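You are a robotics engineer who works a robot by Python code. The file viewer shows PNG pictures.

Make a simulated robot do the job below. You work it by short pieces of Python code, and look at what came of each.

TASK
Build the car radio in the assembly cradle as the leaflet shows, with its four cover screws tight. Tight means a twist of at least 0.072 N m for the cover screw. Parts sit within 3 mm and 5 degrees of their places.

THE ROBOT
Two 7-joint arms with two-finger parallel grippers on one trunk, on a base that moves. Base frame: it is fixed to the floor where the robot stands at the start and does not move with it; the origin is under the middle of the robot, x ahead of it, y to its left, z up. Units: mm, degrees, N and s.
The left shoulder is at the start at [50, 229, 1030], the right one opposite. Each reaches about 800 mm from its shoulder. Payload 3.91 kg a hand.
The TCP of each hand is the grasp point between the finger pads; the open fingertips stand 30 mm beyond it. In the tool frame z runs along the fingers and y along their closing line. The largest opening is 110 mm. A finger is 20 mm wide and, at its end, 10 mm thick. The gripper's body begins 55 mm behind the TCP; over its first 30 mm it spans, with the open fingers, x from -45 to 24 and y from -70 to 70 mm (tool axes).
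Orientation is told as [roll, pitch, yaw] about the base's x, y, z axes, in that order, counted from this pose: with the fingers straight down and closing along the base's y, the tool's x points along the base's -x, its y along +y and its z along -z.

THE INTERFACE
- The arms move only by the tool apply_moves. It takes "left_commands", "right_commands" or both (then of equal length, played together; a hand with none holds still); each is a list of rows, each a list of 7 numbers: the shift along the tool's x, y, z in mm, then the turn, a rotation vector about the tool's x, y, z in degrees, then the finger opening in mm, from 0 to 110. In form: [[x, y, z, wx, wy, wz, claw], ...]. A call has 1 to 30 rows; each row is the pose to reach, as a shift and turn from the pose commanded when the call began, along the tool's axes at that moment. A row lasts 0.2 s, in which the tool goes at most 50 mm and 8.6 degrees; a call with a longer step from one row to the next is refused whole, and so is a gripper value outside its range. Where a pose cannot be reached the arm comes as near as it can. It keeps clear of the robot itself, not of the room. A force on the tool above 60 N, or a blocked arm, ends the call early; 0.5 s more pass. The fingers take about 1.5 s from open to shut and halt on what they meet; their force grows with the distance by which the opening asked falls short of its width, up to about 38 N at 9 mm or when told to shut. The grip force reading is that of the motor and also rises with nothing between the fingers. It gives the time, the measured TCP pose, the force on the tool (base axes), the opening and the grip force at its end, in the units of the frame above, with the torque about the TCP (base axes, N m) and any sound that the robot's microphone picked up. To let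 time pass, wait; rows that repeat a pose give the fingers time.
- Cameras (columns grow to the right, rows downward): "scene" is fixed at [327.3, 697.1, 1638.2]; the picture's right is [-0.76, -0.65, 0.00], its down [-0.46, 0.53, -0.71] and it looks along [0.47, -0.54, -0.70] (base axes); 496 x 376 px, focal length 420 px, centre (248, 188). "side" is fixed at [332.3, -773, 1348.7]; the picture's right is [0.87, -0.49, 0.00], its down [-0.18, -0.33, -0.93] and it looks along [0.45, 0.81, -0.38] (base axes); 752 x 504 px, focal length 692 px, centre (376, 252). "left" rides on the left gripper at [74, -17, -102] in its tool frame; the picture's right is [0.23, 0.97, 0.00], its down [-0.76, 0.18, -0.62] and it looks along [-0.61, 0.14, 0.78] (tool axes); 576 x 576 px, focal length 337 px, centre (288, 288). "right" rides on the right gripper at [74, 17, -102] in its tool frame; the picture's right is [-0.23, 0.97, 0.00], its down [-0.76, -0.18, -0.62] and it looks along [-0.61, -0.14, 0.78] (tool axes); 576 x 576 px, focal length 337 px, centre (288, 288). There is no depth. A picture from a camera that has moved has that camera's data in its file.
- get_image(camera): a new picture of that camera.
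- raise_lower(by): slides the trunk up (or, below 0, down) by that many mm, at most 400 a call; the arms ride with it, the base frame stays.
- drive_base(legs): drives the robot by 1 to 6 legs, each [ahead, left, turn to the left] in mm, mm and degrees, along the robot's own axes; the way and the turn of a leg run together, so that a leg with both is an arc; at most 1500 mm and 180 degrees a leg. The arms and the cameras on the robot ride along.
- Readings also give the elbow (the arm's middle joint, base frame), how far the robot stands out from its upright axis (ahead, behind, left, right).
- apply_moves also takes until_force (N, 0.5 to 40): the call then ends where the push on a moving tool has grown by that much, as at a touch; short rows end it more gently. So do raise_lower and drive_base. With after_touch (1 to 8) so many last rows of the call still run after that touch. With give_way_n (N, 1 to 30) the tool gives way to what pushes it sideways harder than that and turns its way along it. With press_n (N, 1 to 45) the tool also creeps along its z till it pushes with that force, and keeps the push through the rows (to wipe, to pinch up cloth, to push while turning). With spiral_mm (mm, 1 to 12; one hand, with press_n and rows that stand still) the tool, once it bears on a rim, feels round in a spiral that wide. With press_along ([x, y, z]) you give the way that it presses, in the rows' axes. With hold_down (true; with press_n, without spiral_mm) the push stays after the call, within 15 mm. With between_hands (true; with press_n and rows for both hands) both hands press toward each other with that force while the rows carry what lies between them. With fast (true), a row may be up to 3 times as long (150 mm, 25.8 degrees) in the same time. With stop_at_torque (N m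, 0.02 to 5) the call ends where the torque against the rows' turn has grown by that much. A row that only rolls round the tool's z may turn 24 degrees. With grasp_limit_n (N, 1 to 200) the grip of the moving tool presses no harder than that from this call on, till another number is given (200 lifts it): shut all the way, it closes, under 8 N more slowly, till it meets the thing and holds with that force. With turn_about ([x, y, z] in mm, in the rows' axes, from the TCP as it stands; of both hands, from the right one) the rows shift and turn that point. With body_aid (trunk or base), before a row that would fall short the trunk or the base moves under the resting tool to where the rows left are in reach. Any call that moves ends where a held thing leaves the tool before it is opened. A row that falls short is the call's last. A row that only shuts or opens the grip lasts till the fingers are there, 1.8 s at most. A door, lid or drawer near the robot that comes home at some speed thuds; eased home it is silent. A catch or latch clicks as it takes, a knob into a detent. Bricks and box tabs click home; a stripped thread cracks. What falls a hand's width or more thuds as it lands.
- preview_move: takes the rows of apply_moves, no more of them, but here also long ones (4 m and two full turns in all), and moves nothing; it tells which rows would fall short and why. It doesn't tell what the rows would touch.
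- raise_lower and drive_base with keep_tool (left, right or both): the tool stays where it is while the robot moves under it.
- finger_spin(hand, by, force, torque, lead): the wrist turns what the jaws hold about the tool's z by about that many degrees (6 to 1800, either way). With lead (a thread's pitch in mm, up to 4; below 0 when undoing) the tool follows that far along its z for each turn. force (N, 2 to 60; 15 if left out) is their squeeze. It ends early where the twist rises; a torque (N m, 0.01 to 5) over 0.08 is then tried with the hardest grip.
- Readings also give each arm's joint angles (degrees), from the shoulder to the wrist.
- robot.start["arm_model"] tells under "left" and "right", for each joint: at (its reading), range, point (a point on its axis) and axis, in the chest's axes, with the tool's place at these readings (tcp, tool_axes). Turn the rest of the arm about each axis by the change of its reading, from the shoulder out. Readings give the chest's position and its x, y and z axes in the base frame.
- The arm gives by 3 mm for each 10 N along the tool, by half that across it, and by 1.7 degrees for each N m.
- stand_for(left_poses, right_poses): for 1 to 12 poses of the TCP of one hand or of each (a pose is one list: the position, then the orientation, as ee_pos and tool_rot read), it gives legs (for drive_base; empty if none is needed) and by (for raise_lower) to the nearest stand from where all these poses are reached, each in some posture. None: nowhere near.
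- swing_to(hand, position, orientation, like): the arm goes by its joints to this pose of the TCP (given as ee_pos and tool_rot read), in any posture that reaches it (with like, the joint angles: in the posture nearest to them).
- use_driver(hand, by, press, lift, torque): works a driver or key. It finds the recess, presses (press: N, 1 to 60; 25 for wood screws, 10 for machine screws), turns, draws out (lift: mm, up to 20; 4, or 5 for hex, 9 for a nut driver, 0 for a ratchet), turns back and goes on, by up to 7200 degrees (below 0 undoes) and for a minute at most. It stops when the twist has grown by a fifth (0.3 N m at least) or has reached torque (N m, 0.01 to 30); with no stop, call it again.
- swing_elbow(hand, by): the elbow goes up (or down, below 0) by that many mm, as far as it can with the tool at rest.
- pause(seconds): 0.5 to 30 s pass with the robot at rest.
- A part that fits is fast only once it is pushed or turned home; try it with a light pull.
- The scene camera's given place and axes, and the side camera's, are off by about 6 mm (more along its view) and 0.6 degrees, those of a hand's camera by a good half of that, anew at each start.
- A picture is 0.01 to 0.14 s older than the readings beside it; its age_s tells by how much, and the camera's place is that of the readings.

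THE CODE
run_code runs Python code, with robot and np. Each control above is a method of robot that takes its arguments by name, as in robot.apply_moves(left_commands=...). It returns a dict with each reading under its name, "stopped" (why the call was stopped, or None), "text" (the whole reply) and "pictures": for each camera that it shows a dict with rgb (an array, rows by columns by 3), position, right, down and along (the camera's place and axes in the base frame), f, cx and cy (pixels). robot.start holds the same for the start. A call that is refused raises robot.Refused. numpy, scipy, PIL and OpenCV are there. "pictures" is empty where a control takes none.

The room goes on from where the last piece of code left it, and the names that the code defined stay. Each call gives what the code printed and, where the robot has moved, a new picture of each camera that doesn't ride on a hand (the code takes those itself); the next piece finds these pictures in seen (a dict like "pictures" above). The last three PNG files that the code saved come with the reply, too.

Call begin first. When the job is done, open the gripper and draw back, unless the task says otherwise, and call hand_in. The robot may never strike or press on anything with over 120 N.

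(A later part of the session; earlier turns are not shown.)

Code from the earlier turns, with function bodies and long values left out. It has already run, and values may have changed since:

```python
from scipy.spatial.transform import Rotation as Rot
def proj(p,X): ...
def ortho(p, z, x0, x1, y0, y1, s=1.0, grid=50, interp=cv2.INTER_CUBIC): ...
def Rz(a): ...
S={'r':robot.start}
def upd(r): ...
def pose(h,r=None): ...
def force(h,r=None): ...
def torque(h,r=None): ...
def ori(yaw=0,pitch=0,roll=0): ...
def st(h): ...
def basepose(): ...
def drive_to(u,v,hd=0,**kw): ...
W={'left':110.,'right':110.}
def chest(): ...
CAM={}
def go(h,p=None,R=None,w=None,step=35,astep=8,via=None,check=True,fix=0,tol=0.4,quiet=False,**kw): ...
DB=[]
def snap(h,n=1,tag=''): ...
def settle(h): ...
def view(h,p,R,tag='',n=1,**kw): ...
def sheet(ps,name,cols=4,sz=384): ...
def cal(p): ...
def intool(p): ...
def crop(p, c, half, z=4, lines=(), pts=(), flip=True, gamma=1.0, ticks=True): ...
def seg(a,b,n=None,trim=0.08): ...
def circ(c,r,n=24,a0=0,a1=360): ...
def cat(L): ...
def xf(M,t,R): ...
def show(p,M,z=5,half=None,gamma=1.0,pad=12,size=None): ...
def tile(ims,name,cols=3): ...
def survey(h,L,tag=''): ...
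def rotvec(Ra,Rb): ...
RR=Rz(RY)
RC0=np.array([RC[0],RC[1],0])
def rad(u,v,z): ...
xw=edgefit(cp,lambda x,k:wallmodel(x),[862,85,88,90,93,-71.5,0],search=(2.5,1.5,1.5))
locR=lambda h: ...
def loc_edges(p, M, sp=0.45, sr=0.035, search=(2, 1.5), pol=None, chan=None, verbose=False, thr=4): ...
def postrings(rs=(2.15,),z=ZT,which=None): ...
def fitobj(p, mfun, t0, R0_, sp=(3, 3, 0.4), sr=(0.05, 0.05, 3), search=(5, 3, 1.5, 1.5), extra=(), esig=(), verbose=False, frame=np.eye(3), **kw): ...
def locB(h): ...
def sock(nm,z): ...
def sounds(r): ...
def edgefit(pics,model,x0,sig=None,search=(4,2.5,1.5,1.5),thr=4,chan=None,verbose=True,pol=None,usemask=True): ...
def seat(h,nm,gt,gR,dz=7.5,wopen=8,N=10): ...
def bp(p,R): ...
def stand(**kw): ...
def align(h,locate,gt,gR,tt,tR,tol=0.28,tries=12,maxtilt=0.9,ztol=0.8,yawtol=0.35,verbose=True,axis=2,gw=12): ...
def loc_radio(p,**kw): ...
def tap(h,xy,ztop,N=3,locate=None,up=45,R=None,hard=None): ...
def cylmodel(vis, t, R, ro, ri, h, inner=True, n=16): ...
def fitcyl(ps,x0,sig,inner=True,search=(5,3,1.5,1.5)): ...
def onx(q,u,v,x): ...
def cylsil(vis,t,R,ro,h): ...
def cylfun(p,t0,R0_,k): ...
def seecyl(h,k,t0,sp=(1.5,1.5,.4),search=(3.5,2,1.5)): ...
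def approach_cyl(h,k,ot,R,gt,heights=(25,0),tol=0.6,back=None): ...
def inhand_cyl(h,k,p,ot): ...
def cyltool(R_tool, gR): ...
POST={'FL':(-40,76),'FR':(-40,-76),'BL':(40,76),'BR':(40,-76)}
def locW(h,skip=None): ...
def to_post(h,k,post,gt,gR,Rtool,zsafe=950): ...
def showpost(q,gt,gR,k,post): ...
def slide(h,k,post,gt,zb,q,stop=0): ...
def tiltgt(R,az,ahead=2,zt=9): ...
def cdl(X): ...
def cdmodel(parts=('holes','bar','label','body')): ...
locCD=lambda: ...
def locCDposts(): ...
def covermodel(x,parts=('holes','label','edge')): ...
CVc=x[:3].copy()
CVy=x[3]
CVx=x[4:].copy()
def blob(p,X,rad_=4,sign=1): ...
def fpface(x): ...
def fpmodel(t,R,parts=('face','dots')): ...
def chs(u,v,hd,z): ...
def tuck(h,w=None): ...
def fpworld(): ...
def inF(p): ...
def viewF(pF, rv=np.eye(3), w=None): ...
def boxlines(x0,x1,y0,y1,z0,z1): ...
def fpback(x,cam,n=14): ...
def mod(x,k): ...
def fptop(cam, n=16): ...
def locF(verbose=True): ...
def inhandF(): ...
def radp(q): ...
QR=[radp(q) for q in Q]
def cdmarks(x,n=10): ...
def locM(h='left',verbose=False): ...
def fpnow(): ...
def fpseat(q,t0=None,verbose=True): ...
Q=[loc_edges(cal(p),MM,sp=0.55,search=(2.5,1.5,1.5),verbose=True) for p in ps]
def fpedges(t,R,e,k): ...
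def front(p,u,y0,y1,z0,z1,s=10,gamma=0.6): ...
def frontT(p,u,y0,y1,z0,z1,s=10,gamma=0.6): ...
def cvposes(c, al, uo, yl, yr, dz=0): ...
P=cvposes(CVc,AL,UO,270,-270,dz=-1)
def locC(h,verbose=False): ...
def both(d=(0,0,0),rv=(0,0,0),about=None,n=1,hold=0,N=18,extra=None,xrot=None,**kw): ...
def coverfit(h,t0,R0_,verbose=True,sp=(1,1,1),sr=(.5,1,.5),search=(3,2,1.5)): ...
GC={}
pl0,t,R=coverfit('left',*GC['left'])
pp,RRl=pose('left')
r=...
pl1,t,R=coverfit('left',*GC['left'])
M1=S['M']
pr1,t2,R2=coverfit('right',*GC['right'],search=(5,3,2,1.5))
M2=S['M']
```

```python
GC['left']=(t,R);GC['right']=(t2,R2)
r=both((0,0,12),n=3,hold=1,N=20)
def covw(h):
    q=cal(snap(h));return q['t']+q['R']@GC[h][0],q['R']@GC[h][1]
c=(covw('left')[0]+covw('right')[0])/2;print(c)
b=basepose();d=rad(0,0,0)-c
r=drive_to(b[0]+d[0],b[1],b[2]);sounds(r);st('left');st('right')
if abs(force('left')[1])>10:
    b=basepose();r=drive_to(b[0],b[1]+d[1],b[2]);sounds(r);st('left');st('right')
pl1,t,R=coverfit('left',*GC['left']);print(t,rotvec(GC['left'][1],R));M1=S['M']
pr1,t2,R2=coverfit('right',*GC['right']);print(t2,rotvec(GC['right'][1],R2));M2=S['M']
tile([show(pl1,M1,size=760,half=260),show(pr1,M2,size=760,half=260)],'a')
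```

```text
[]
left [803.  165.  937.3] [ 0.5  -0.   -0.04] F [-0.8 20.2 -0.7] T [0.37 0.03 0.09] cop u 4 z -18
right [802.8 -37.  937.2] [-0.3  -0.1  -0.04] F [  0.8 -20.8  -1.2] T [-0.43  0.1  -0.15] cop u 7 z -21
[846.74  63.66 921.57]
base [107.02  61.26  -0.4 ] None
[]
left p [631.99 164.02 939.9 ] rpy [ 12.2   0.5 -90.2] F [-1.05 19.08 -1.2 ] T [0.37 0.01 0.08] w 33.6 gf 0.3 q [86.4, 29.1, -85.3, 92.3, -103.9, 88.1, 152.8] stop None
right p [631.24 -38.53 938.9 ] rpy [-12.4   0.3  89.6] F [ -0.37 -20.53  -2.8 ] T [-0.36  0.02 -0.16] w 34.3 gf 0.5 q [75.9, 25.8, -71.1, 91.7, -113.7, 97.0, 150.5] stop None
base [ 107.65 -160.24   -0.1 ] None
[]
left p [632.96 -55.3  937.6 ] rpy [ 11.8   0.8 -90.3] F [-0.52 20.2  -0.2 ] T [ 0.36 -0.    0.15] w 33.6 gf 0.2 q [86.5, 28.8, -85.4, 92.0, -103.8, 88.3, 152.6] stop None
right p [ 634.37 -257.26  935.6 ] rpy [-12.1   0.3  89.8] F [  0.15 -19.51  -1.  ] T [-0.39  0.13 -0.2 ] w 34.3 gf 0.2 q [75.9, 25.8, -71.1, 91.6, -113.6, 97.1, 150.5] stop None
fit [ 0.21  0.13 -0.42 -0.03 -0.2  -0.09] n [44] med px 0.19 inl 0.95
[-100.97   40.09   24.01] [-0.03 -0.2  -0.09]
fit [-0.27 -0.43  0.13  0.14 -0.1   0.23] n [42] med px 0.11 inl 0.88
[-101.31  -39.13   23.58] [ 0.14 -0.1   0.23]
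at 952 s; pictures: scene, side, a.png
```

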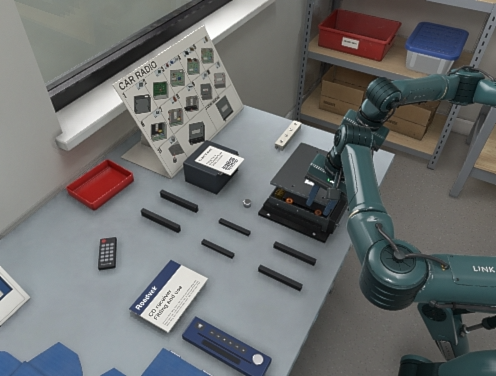

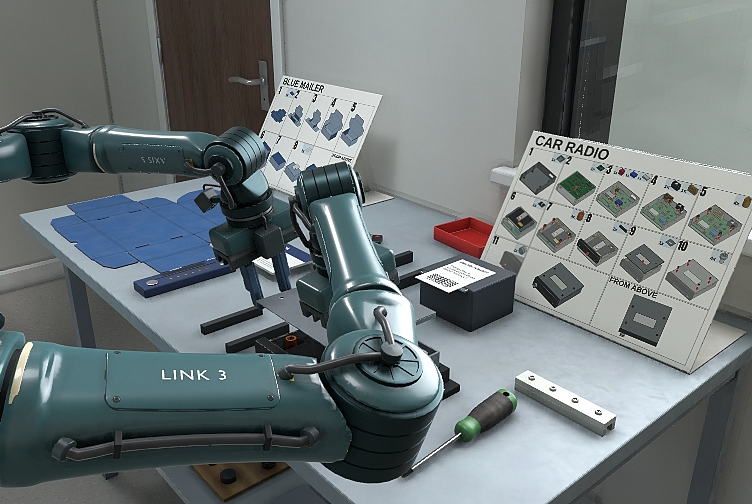

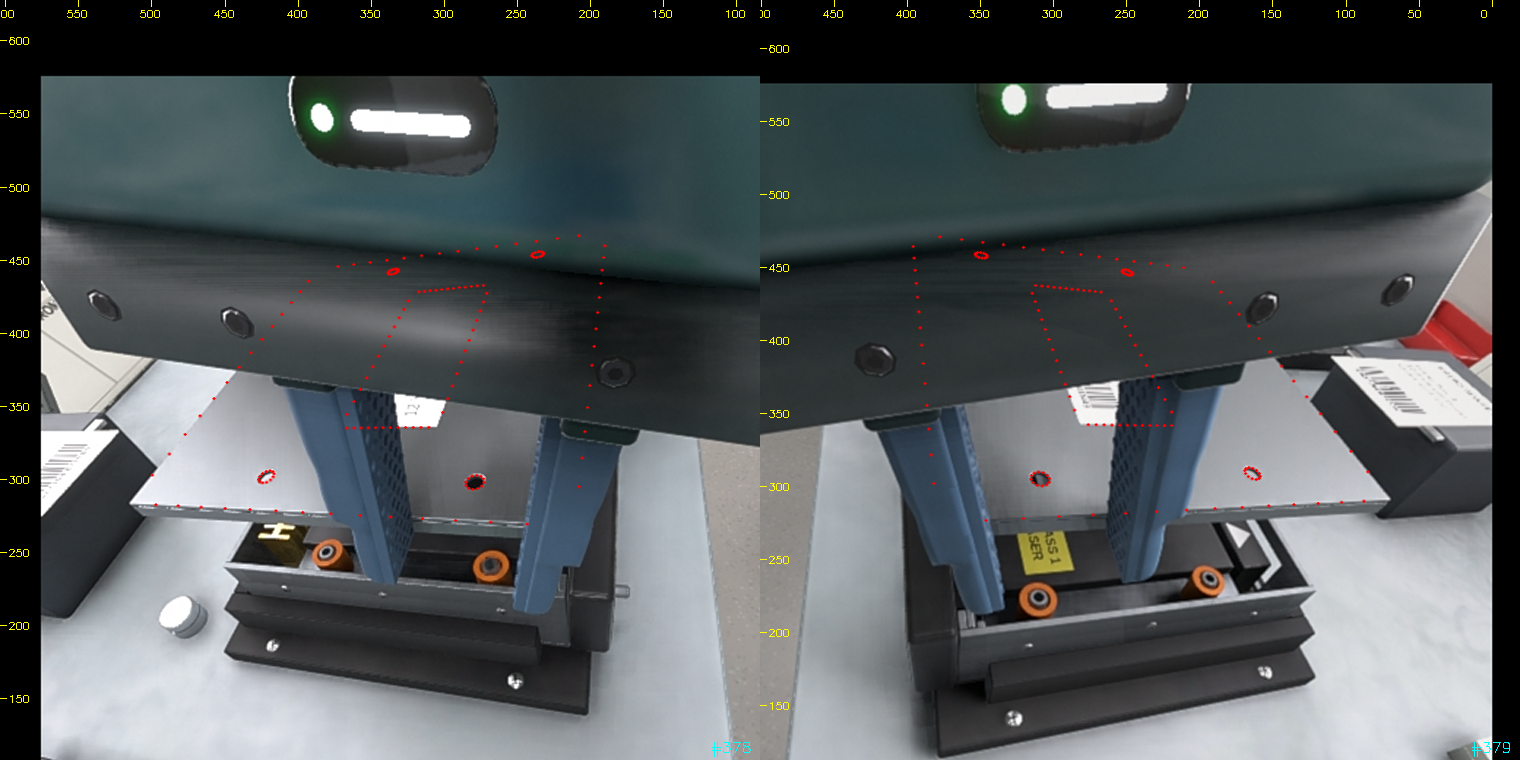

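```python
GC['left']=(t,R);GC['right']=(t2,R2)
def sidemodel(s_,posts=True):
    z,yi,yo,bi,bo,f,dy=xw
    L=[seg([f,dy+s_*yo,z],[bo,dy+s_*yo,z],30,.03),seg([bo,dy+s_*yo,z-1],[bo,dy+s_*yo,z-22],8)]
    if posts: L+=[seg([f+12,dy+s_*yi,z],[bi,dy+s_*yi,z],20)]
    M=xf(cat(L),RC0,RR)
    if posts: M=cat([M,postrings(which=[POST['FL' if s_>0 else 'FR'],POST['BL' if s_>0 else 'BR']])])
    return M
QS={h:loc_edges(cal(p['id']),sidemodel(s_),sp=0.6,search=(3,1.5,1.5),verbose=True) for h,s_,p in (('left',1,pl1),('right',-1,pr1))}
ims=[ortho(radp(QS['left']),811,-110,120,60,140,3.3,10),ortho(radp(QS['right']),811,-110,120,-140,-60,3.3,10),ortho(radp(Q[2]),811,-110,120,-140,-60,3.3,10),ortho(radp(Q[0]),811,-110,120,60,140,3.3,10),ortho(QR[1],811,-110,120,60,140,3.3,10)]
tile(ims,'a',5)
tile([show(QS['left'],sidemodel(1),size=760),show(QS['right'],sidemodel(-1),size=760)],'b')
```

```text
fit [ 0.66  0.85  0.45  0.   -0.01  0.01] n [77] med px 0.22 inl 0.83
fit [-0.06 -0.25  0.81 -0.   -0.   -0.02] n [90] med px 0.13 inl 0.93
at 952 s; pictures: a.png, b.png
```

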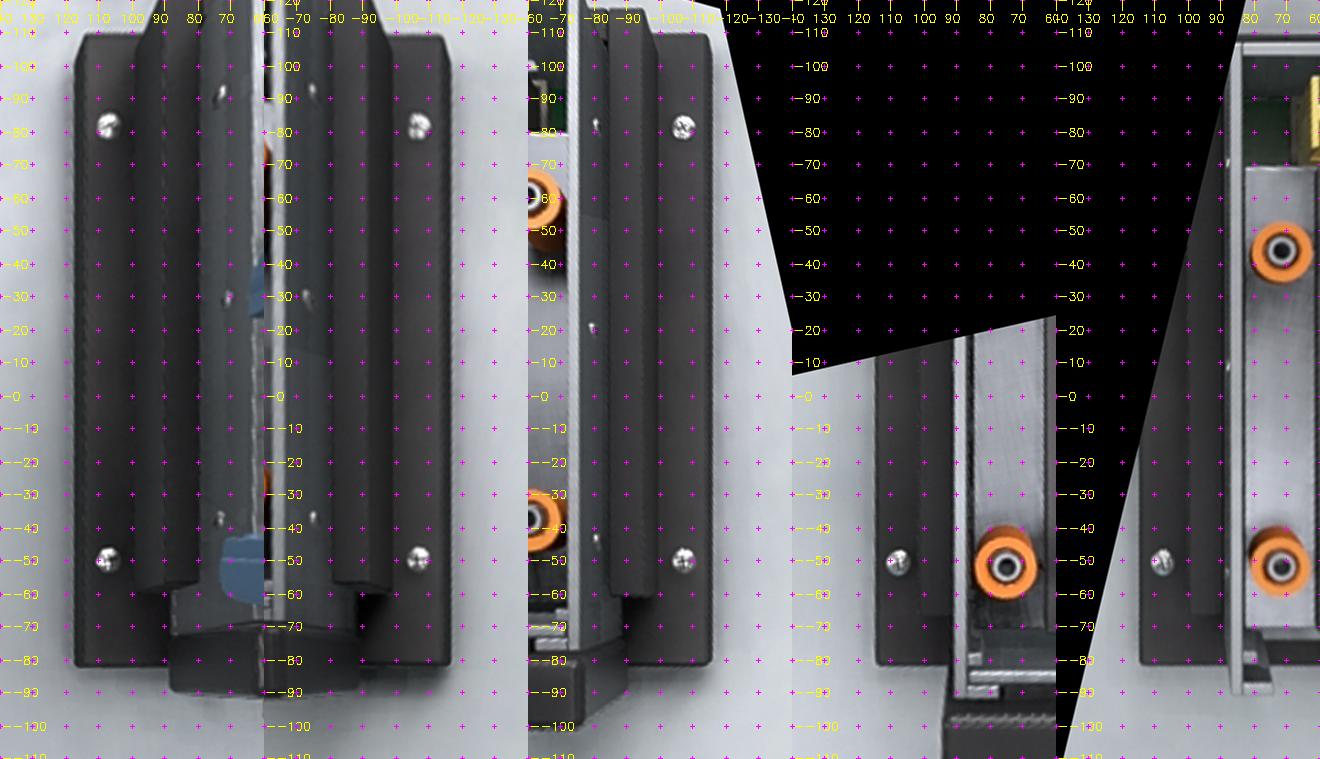

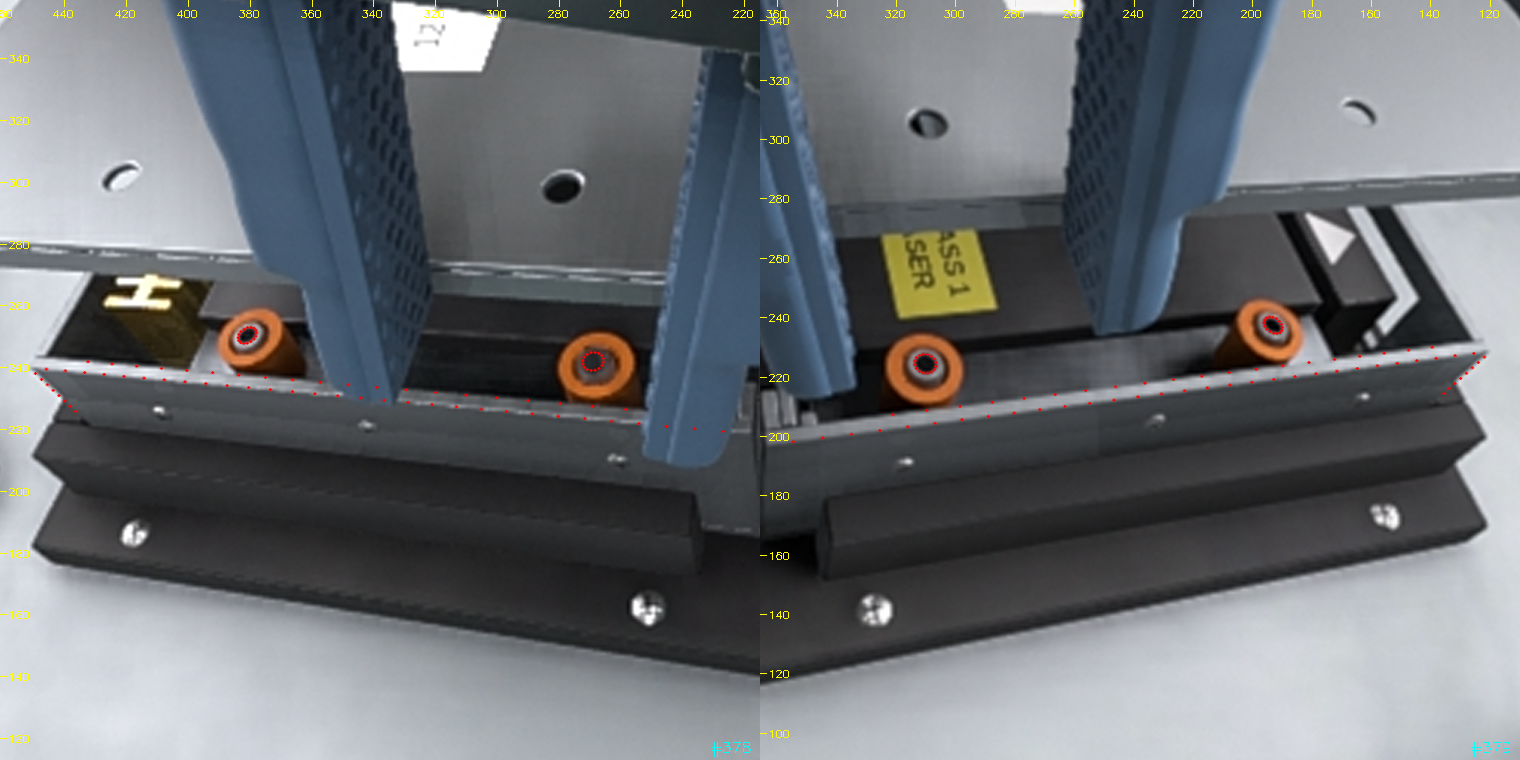

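```python
def cradle(x,s_):
    vb,uf,ub,zt,us0,us1,vs,rs,zs=x
    return cat([seg([uf+3,s_*vb,801.3],[ub-3,s_*vb,801.3],24,.03),seg([uf,s_*100,zt],[uf,s_*112,zt],8),seg([ub,s_*102,zt],[ub,s_*112,zt],8),circ([us0,s_*vs,zs],rs,12),circ([us1,s_*vs,zs],rs,12)])
XC={}
for h,s_ in (('left',1),('right',-1)):
    XC[h]=edgefit([radp(QS[h])],lambda x,k:cradle(x,s_),[114.5,-81.5,110,811,-49.7,82,107.2,3.7,811],sig=[2,2,2,.01,2,2,2,1,.01],search=(3,1.5,1.5))
SG={'left':1,'right':-1}
MS={h:cat([sidemodel(SG[h],False),xf(cradle(XC[h],SG[h]),RC0,RR)]) for h in SG}
def covnow(verbose=True,posts=False):
    out={}
    for h in SG:
        p=snap(h);M=cat([MS[h],sidemodel(SG[h])]) if posts else MS[h]
        q=loc_edges(cal(p),M,sp=0.6,search=(3,1.5,1.5));res=q['res'],q['n']
        t,R=fitobj(intool(p),lambda t,R,e,k:xf(covermodel(CVx),t,R),*GC[h],sp=(.4,.4,.4),sr=(.3,.3,.3),search=(2,1.5))
        H=np.array([[40,SG[h]*76,0],[-40,SG[h]*76,0]],float)
        X=((H@R.T+t)@q['R'].T+q['t']-RC0)@RR
        out[h]=(X-H,q,t,R)
        if verbose: print(h,'back',(X-H)[0].round(2),'front',(X-H)[1].round(2),'res %.2f %d'%res,'slip',(t-GC[h][0]).round(1))
    L,Rr=out['left'][0],out['right'][0];c=(L.mean(0)+Rr.mean(0))/2
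    rv=np.degrees([(L[:,2].mean()-Rr[:,2].mean())/152,-((L[0,2]-L[1,2])+(Rr[0,2]-Rr[1,2]))/160,((Rr[:,0].mean()-L[:,0].mean())/152*152**2+((L[0,1]-L[1,1])+(Rr[0,1]-Rr[1,1]))/160*80**2)/(152**2+80**2)])
    print('cover',c.round(2),'rot',rv.round(2));S['cov']=out;return c,rv
c,rv=covnow(posts=True)
r=both(np.array([0.3,0,861.3+32])-c,-rv*np.array([1,1,1]),about=rad(*c),n=6,hold=2,N=20)
c,rv=covnow(posts=True)
```

```text
fit [114.76 -82.42 109.99 811.   -49.79  81.76 106.89   3.52 811.  ] n [63] med px 0.07 inl 0.98
fit [114.47 -81.84 109.6  811.   -49.45  81.67 106.85   3.4  811.  ] n [64] med px 0.07 inl 0.91
left back [ -7.62   7.45 921.55] front [ -7.61   8.38 922.48] res 0.13 173 slip [ 0.  0. -0.]
right back [ -8.08   7.08 920.8 ] front [ -8.08   7.31 921.56] res 0.09 190 slip [-0.  -0.1  0. ]
cover [ -7.84   7.56 921.6 ] rot [ 0.31  0.6  -0.23]
[]
left [641.2 -62.8 908.5] [0.2  0.   0.16] F [-0.4 19.4 -1.8] T [0.37 0.12 0.2 ] cop u 10 z -19
right [ 641.6 -264.9  908.7] [-0.7  -0.7   0.16] F [  0.7 -19.7  -0.5] T [-0.38 -0.01 -0.23] cop u 12 z -19
left back [  0.22   0.65 892.67] front [  0.23   1.23 893.33] res 0.16 172 slip [-0.  -0.1  0. ]
right back [  0.49  -0.03 893.08] front [  0.49  -0.15 893.44] res 0.13 168 slip [-0.  -0.   0.1]
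cover [  0.36   0.42 893.13] rot [-0.1   0.37  0.04]
at 954 s; pictures: scene, side
```

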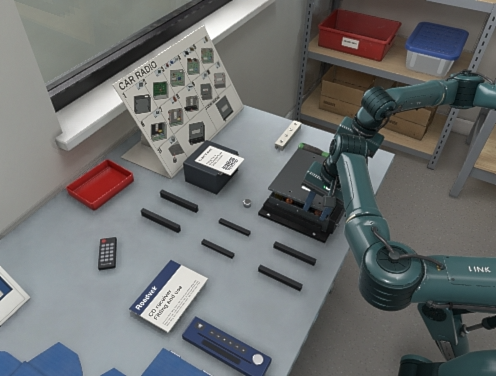

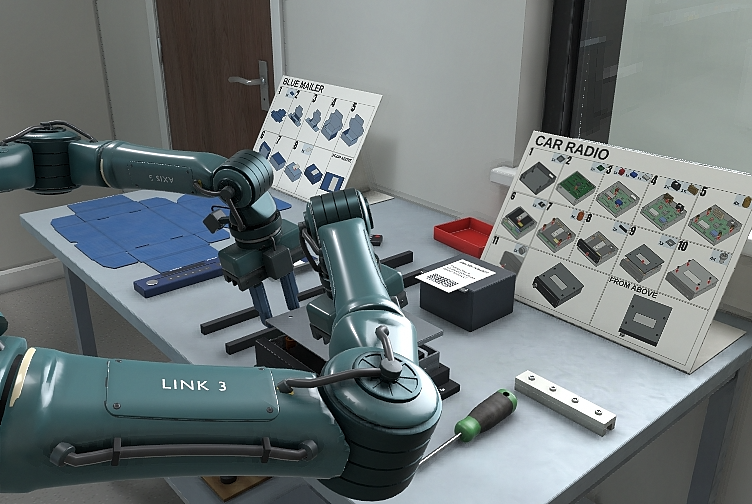

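```python
r=both(np.array([2.0,0,870.5])-c,[0,-0.3,0],about=rad(*c),n=8,hold=2,N=20)
c,rv=covnow()
tile([show(S['cov'][h][1],MS[h],size=760) for h in SG],'a')
```

```text
[]
left [642.8 -62.9 886.9] [ 0.4  -0.5  -0.14] F [ 0.  19.9 -0.4] T [0.38 0.02 0.15] cop u 8 z -19
right [ 643.4 -267.   886.4] [-0.9  -0.9   0.07] F [  0.3 -18.9  -0.8] T [-0.38  0.09 -0.18] cop u 10 z -20
left back [  2.33   0.01 870.14] front [  2.33   0.69 870.47] res 0.18 91 slip [0.1 0.1 0.1]
right back [  2.33  -0.62 870.68] front [  2.33  -0.77 870.88] res 0.32 89 slip [-0.1  0.   0.1]
cover [  2.33  -0.17 870.54] rot [-0.18  0.19 -0.04]
at 956 s; pictures: scene, side, a.png
```

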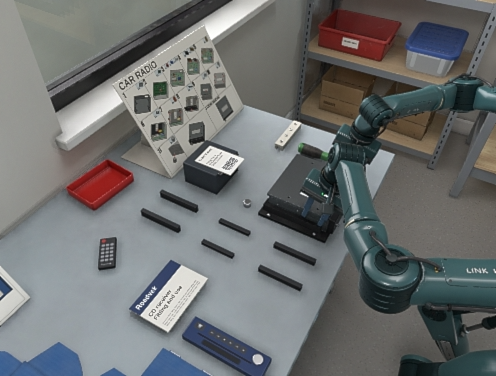

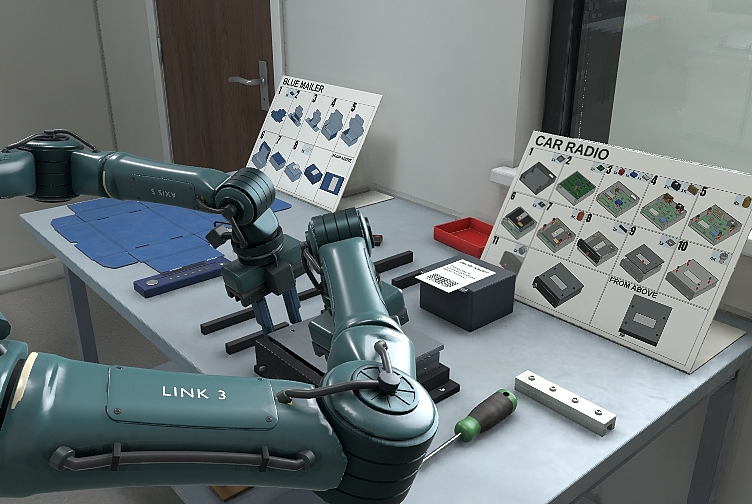

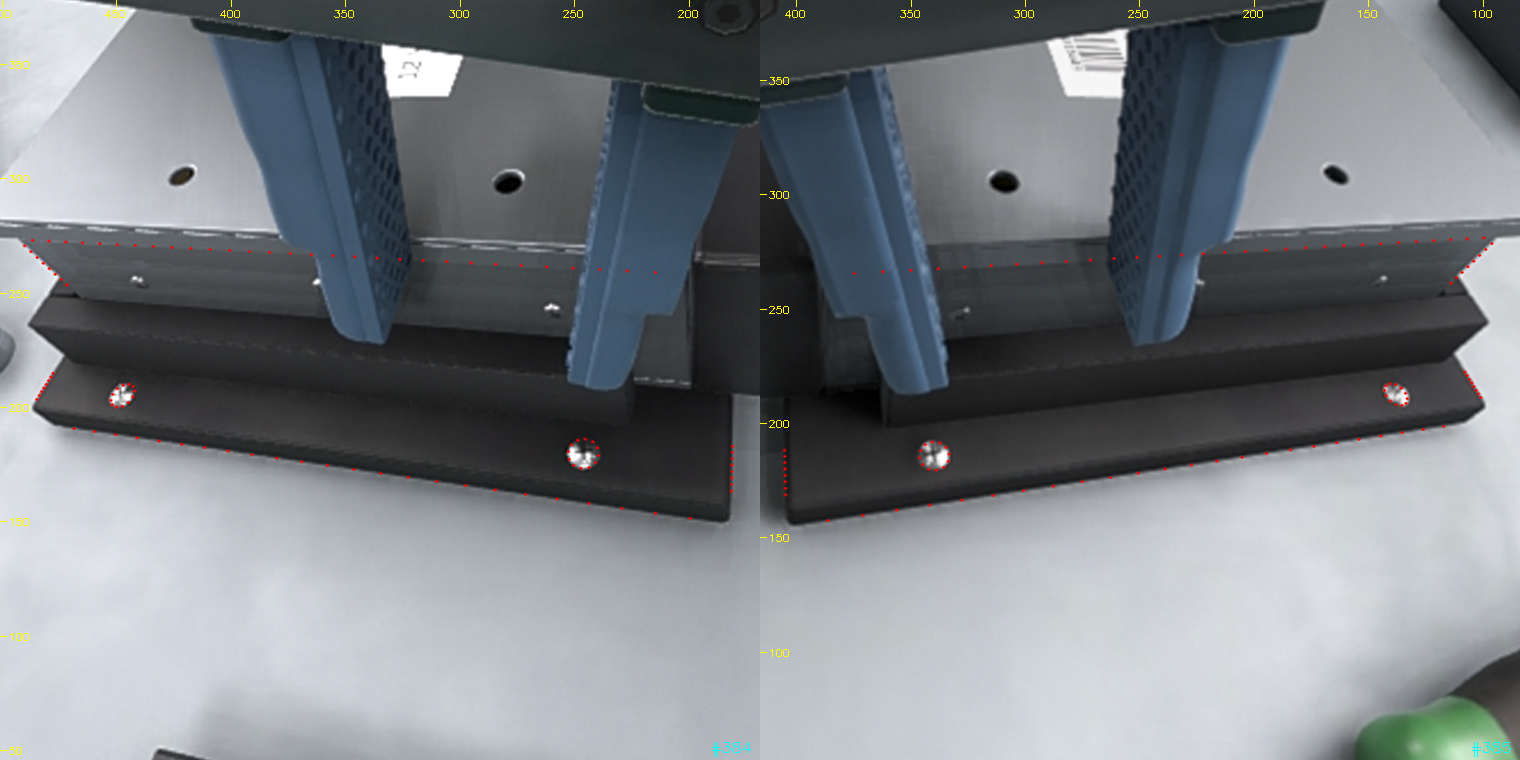

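```python
MS={h:cat([xf(cat([seg([xw[4],xw[6]+SG[h]*xw[2],xw[0]-8],[xw[4],xw[6]+SG[h]*xw[2],xw[0]-22],6)]),RC0,RR),xf(cradle(XC[h],SG[h]),RC0,RR)]) for h in SG}
for k in range(3):
    r=both((0,0,-2.5),n=2,hold=2,N=20);c,rv=covnow(False)
    if r['stopped'] or force('left')[2]+force('right')[2]>1.5: break
```

```text
[]
left [642.7 -64.2 882.5] [ 0.4  -0.6   0.16] F [-0.6 20.8 -1.2] T [0.41 0.04 0.18] cop u 9 z -19
right [ 644.1 -266.3  883.1] [-0.7  -0.9   0.26] F [  0.7 -20.8  -1.3] T [-0.35  0.02 -0.14] cop u 7 z -17
cover [  1.63  -0.31 868.03] rot [-0.34  0.15 -0.27]
[]
left [643.1 -63.4 881.7] [ 0.5  -0.6   0.16] F [-0.1 19.6 -1.1] T [0.38 0.07 0.19] cop u 10 z -19
right [ 645.2 -265.9  881.9] [-0.8  -0.9   0.17] F [ -0.8 -19.9  -1. ] T [-0.34  0.05 -0.16] cop u 8 z -17
cover [  2.27  -0.17 865.55] rot [-0.05  0.08  0.15]
[]
left [643.5 -62.6 878.1] [ 0.5  -0.6   0.16] F [ 0.3 21.4 -0.4] T [0.37 0.07 0.2 ] cop u 9 z -17
right [ 645.4 -264.8  878.6] [-0.7  -0.9   0.26] F [ -0.2 -18.9   0. ] T [-0.35  0.04 -0.11] cop u 6 z -18
cover [  2.41  -0.16 862.66] rot [-0.    0.11  0.19]
at 959 s; pictures: scene, side
```

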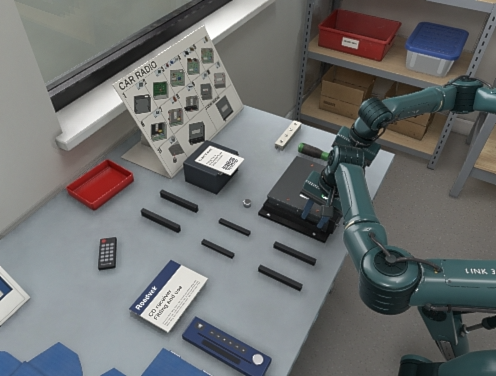

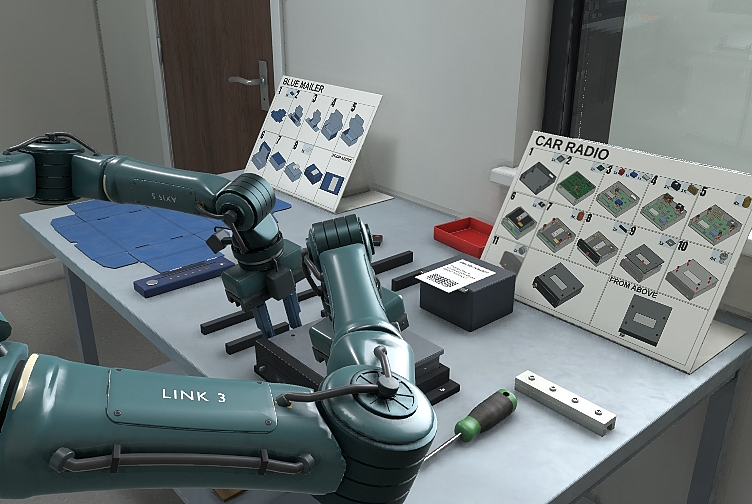

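```python
r=both((-2.2,0,0),n=2,hold=2,N=20);c,rv=covnow()
r=both((0,0,-1.6),n=2,hold=2,N=20);c,rv=covnow()
```

```text
[]
left [641.7 -63.1 878.3] [ 0.5  -0.6   0.06] F [-0.  20.1 -0.5] T [0.4  0.04 0.13] cop u 6 z -20
right [ 641.8 -266.6  879. ] [-0.7  -1.    0.17] F [  1.8 -20.   -0.6] T [-0.34  0.05 -0.2 ] cop u 10 z -17
left back [  0.24   0.11 862.16] front [  0.24   0.59 862.34] res 0.15 69 slip [0.1 0.  0.1]
right back [  0.55  -0.56 862.5 ] front [  0.55  -0.73 862.5 ] res 0.15 70 slip [-0.  -0.   0.1]
cover [  0.39  -0.15 862.38] rot [-0.09  0.07  0.06]
[]
left [641.5 -63.  878.2] [ 0.5  -0.6   0.06] F [-1.  22.1  0.8] T [0.37 0.04 0.16] cop u 7 z -17
right [ 642.  -264.8  877.1] [-0.7  -1.    0.17] F [  2.2 -19.    0.5] T [-0.35  0.08 -0.15] cop u 8 z -18
left back [  0.04   0.05 861.96] front [  0.04   0.57 862.16] res 0.13 67 slip [ 0.1 -0.1  0.3]
right back [  0.42  -0.48 861.38] front [  0.42  -0.61 861.46] res 0.14 70 slip [-0.1 -0.1  0. ]
cover [  0.23  -0.12 861.74] rot [0.24 0.1  0.08]
at 961 s; pictures: scene, side
```

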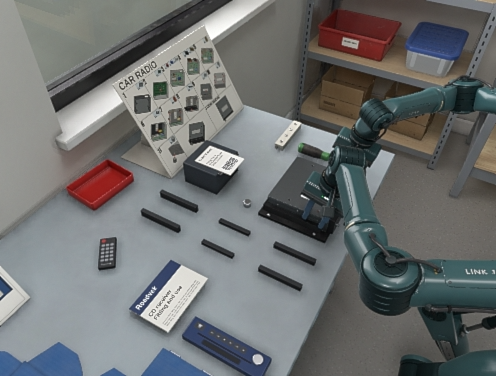

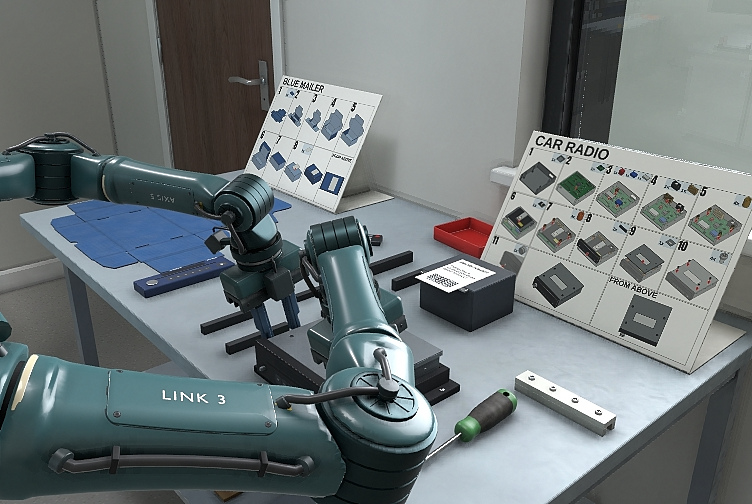

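```python
r=both((0,0,-0.5),n=2,hold=4,N=5)
r=both(n=6,N=0,extra={'left':[0,12,0],'right':[0,-12,0]})
r=both((0,0,80),n=4,N=0,extra={'left':[0,10,0],'right':[0,-10,0]})
settle('left')
ims=[]
for h in SG:
    q=loc_edges(cal(snap(h)),MS[h],sp=0.6,search=(3,1.5,1.5),verbose=True)
    t,R=fitobj(q,lambda t,R,e,k:xf(covermodel(CVx),t,R),rad(0,0,861.4),RR,sp=(1,1,1),sr=(.3,.3,.5),search=(2,1.5),verbose=True)
    ims.append(show(q,S['M'],size=760))
tile(ims,'a')
```

```text
[]
left [641.1 -62.  877.1] [-0.6  -0.8  -0.54] F [ 1.4  5.1 -0.6] T [ 0.14 -0.01  0.2 ] cop u 39 z -28
right [ 641.9 -266.6  877.9] [ 0.31 -1.1   0.66] F [-0.7 -5.5 -0.2] T [-0.11  0.04 -0.13] cop u 24 z -21
[]
left [641.7 -53.2 877.7] [-1.01 -0.79 -1.03] F [-0.6  0.1 -0.6] T [-0.02  0.01  0.01] cop u 84 z 149
right [ 641.2 -274.3  877.8] [ 0.71 -1.19  1.15] F [-0.2  0.9 -0.4] T [-0.02  0.02 -0.02] cop u -23 z 18
[]
left [638.2 -44.6 960.7] [-1.01 -0.79 -1.03] F [-0.1  0.1 -0.1] T [-0.01 -0.01  0.03] cop u 255 z 100
right [ 640.5 -281.1  960. ] [ 0.71 -1.19  1.15] F [-0.7  0.1 -0.5] T [-0.01  0.03  0.01] cop u 72 z 99
fit [ 0.53  0.16  0.42  0.   -0.01  0.01] n [68] med px 0.11 inl 0.97
fit [-0.64 -0.38  0.65 -0.23  0.07 -0.04] n [67] med px 0.20 inl 0.90
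fit [ 0.22 -0.8  -0.32 -0.01 -0.    0.  ] n [68] med px 0.06 inl 0.90
fit [-0.18 -0.49  0.23  0.33  0.11 -0.05] n [66] med px 0.13 inl 1.00
at 966 s; pictures: scene, side, a.png
```

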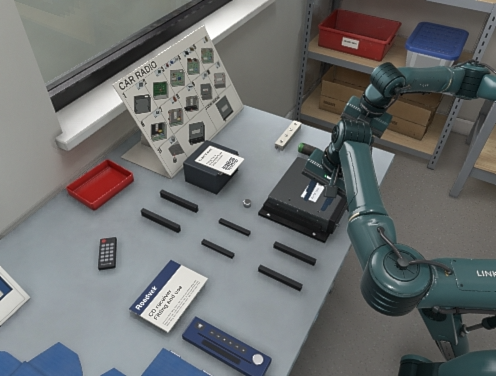

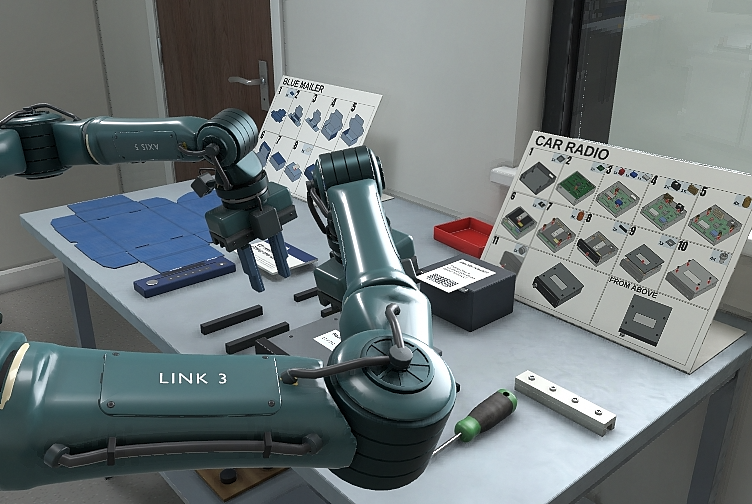

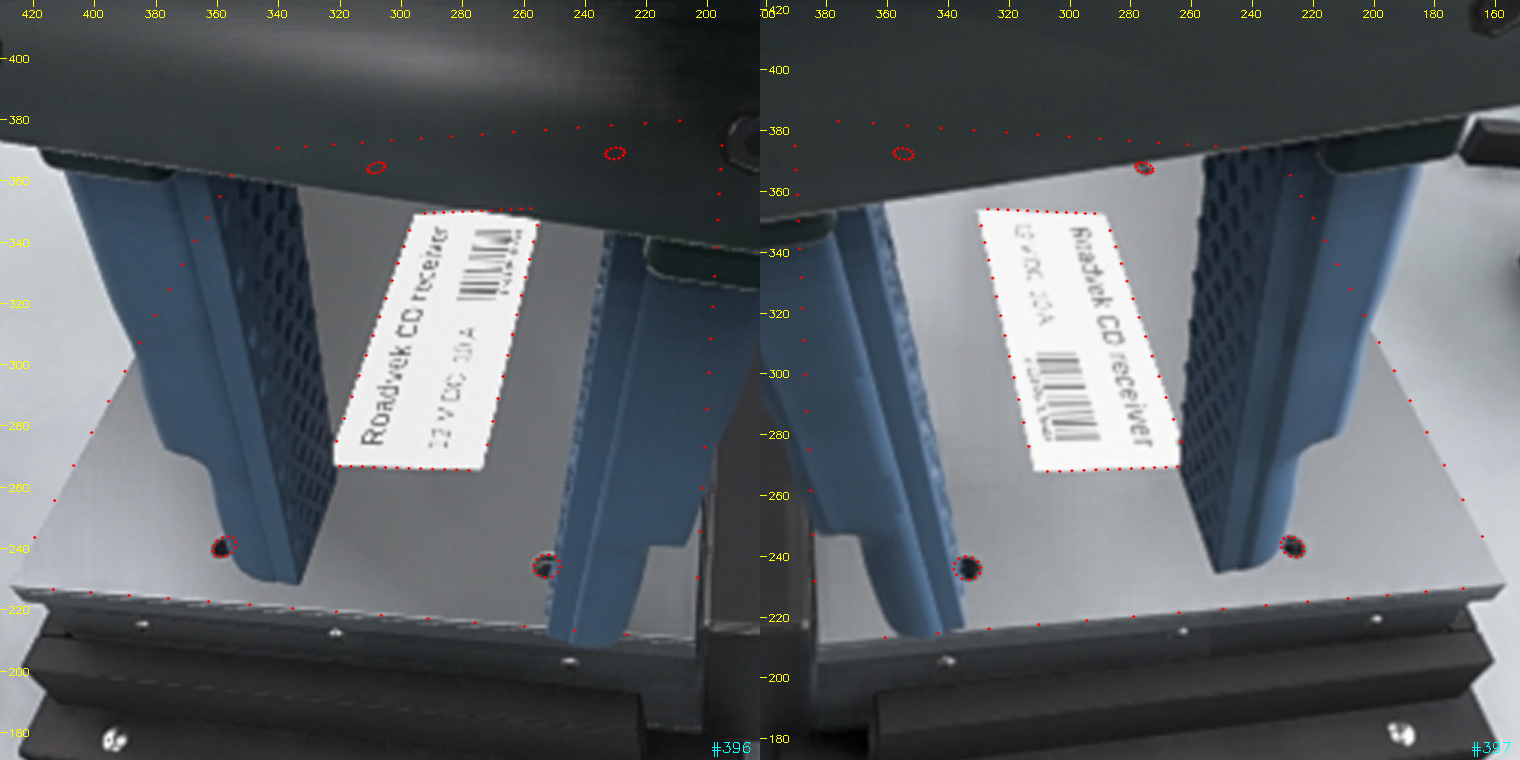

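```python
go('left',[620,100,1010],ori(260));go('left',[600,150,1020],ori(180));go('left',[560,170,1030],ori(90));go('left',[540,170,1040],ori(20),w=30)
go('right',[640,-370,1010],ori(-260));go('right',[640,-380,1010],ori(-180),w=100);go('right',[640,-380,1010],ori(-90))
drive_to(240,-190,15)
upd(robot.raise_lower(by=40));print(chest()[0]);st('left');st('right')
```

```text
left p [ 621.3   103.95 1009.  ] rpy [   0.2   -0.1 -100. ] F [ 1.06  0.19 -0.1 ] T [-0.01 -0.03  0.01] w 33.8 gf 0.0 q [91.4, 46.9, -78.7, 87.8, -89.5, 102.2, 121.2] stop None
left p [ 598.88  148.56 1015.5 ] rpy [  0.2  -0.1 179.9] F [-0.35  0.28 -0.3 ] T [ 0.    0.   -0.01] w 33.8 gf 0.0 q [93.1, 54.7, -79.4, 91.6, -87.6, 103.0, 37.2] stop None
left p [ 561.31  168.17 1033.4 ] rpy [-0.1 -0.3 90. ] F [ 0.22  0.06 -0.9 ] T [-0.03  0.01 -0.05] w 33.8 gf 0.0 q [92.1, 61.5, -74.5, 99.6, -86.4, 107.0, -51.2] stop None
left p [ 539.69  171.2  1037.8 ] rpy [-0.   0.2 20.2] F [-0.51  0.51 -0.4 ] T [-0.05 -0.03  0.04] w 30.2 gf 0.0 q [91.7, 64.9, -73.3, 104.3, -84.4, 107.5, -119.4] stop None
right p [ 641.11 -373.08 1009.6 ] rpy [  0.1  -0.1 100.3] F [-0.23  0.35 -0.2 ] T [0.   0.   0.02] w 34.2 gf 0.0 q [87.2, 36.8, -72.6, 81.7, -94.5, 105.3, 123.4] stop None
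right p [ 640.43 -380.49 1008.8 ] rpy [  0.1  -0.2 179.9] F [-0.24 -0.16  0.4 ] T [-0.01  0.05 -0.01] w 99.8 gf 0.0 q [89.4, 38.6, -76.7, 82.6, -92.2, 102.8, 43.7] stop None
right p [ 638.14 -378.7  1009.8 ] rpy [  0.4   0.3 -89.8] F [ 0.74 -0.35 -0.8 ] T [0.   0.01 0.03] w 99.8 gf 0.1 q [89.4, 38.9, -76.7, 83.4, -92.1, 102.3, -46.1] stop None
base [ 240.02 -189.28   15.1 ] None
[ 238.67 -188.39 1171.  ]
left p [ 566.47  242.82 1078.9 ] rpy [ 0.   0.3 35.6] F [0.73 0.06 0.9 ] T [ 0.01 -0.    0.01] w 30.2 gf 0.0 q [91.0, 65.0, -73.3, 104.6, -84.9, 107.0, -119.2] stop None
right p [ 804.69 -261.   1049.  ] rpy [  0.1  -0.1 -74.7] F [-0.29  0.57 -0.3 ] T [ 0.    0.01 -0.01] w 99.8 gf 0.1 q [89.5, 38.7, -76.8, 83.2, -92.1, 102.6, -46.0] stop None
at 985 s; pictures: scene, side
```

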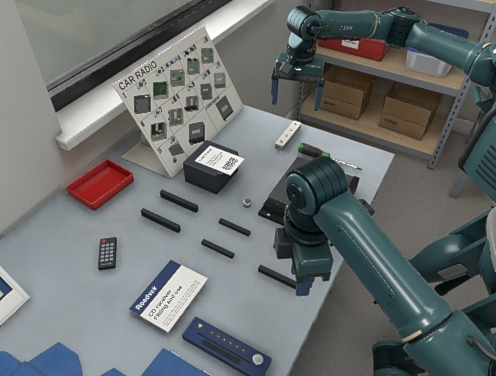

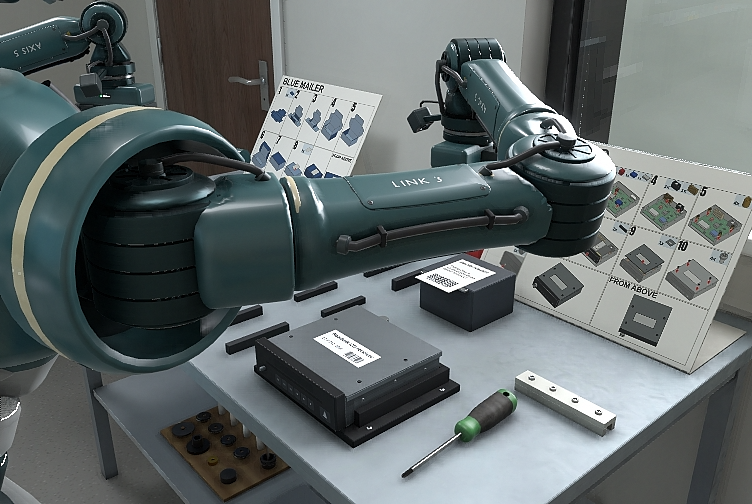

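```python
ps=[]
R=ori(-90)
for hp in [(-40,-76),(40,-76)]:
    t=rad(hp[0],hp[1]+8,861.4+155)-R@CAM['right'][0];ps.append(view('right',t,R,n=2,via=[([t[0],t[1],940],R)]))
go('right',pose('right')[0]+[0,0,50],None,quiet=True)
ps+=survey('right',[([870,-390,825],-90,0,0,175),([870,-390,825],0,0,0,175),([720,-360,815],0,0,0,260),([720,-360,815],-90,0,0,250),([680,-360,815],-180,0,0,240)])
sheet(ps,'a',4,384)
ims=[]
for p,hp in zip(ps[:2],[(-40,-76),(40,-76)]):
    q=cal(p);ims.append(crop(q,proj(q,rad(*hp,861.4)),14,20,gamma=.7))
tile(ims,'b')
```

```text
400 [ 867.51 -403.23  885.8 ] [74.5, 48.5, -80.7, 67.7, -98.8, 83.9, -56.0]
401 [ 882.2  -394.66  889.7 ] [76.4, 45.0, -82.4, 61.8, -97.2, 83.6, -148.0]
402 [ 700.44 -356.07  954.  ] [79.7, 65.0, -81.8, 115.7, -94.2, 91.0, -114.6]
403 [ 727.87 -347.52  949.5 ] [77.7, 61.3, -79.9, 109.6, -95.5, 91.2, -26.8]
404 [ 688.8  -362.19  938.1 ] [76.9, 67.0, -81.5, 118.7, -96.2, 89.4, 66.4]
at 1004 s; pictures: scene, side, a.png, b.png
```

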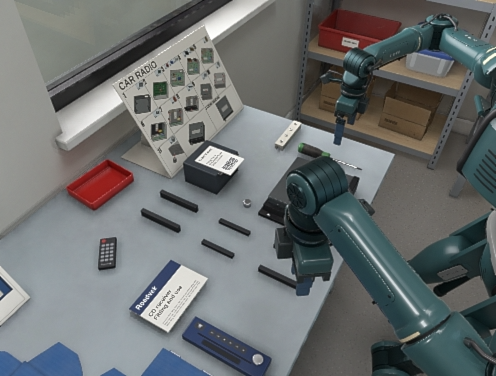

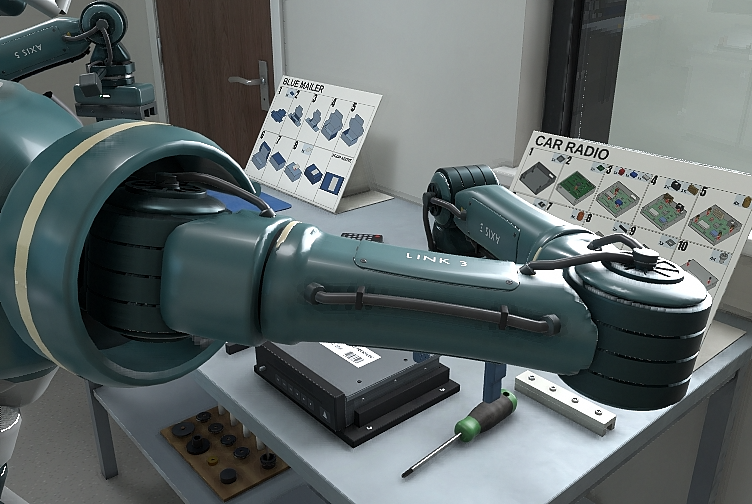

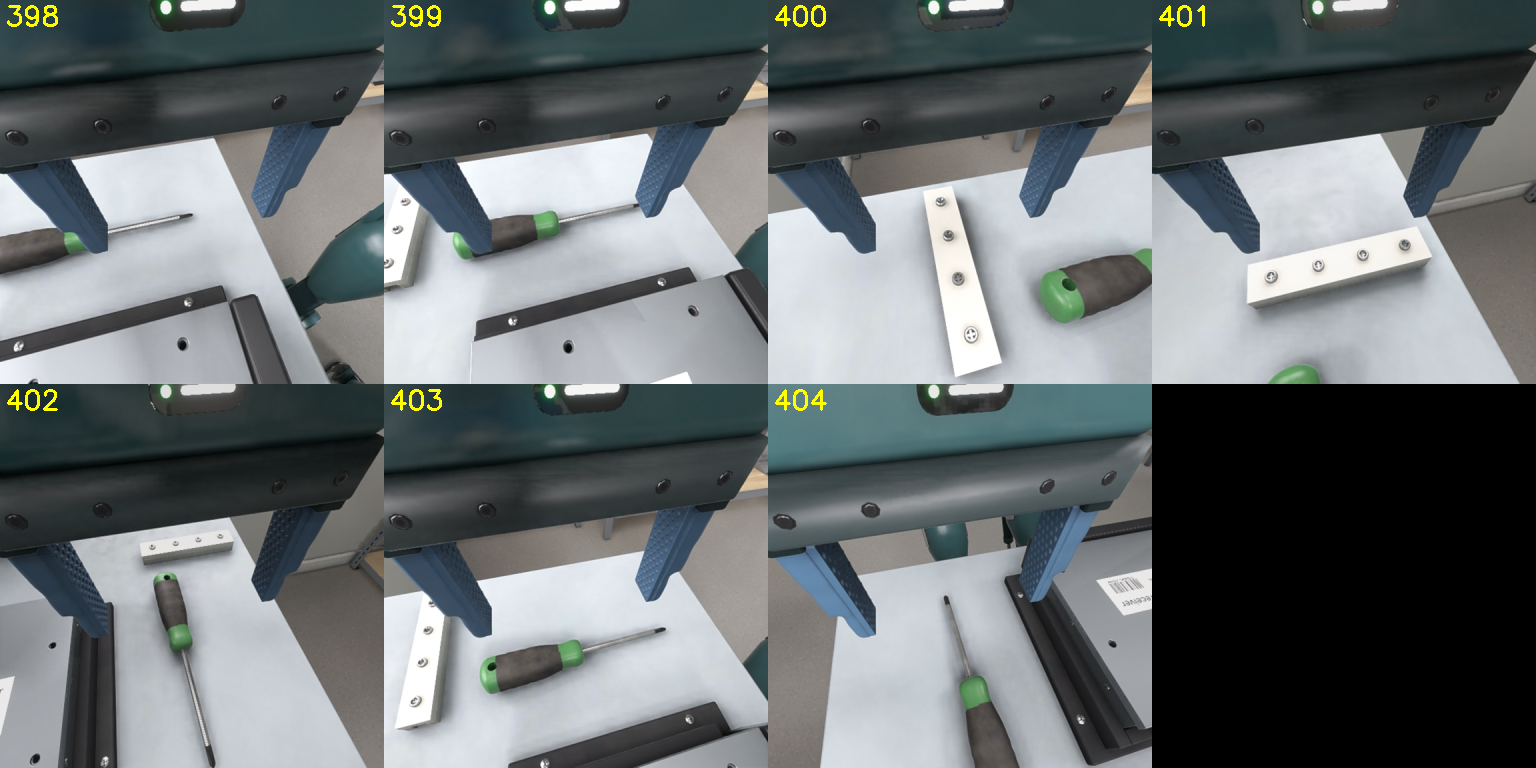

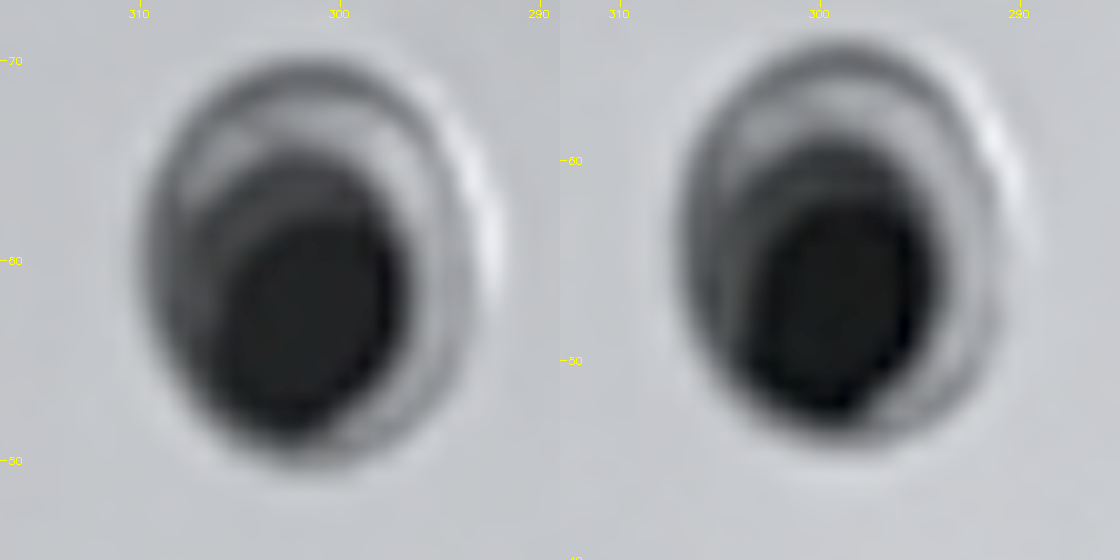

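```python
p=cal(400);p2=cal(401)
tile([crop(p,proj(p,[870,-340,825]),22,16,gamma=1.5),crop(p2,proj(p2,[870,-340,825]),22,16,gamma=1.5)],'a')
tile([ortho(cal(i),816,600,850,-400,-320,3.9,10) for i in (402,403,404)]+[ortho(cal(i),824,820,910,-470,-310,3.9,10) for i in (400,)],'b',4)
ims=[crop(cal(312),(130,130),(70,50),7,gamma=1.3)]
ims=[crop(DB[309],(65,195),(50,35),7.5,gamma=1.3),crop(DB[314],(150,190),(50,35),7.5,gamma=1.),crop(DB[61],(150,110),(50,35),7.5,gamma=1.),crop(cal(402),proj(cal(402),[625,-356,806]),(50,35),7.5)]
tile(ims,'c',2)
```

```text
at 1004 s; pictures: a.png, c.png
```

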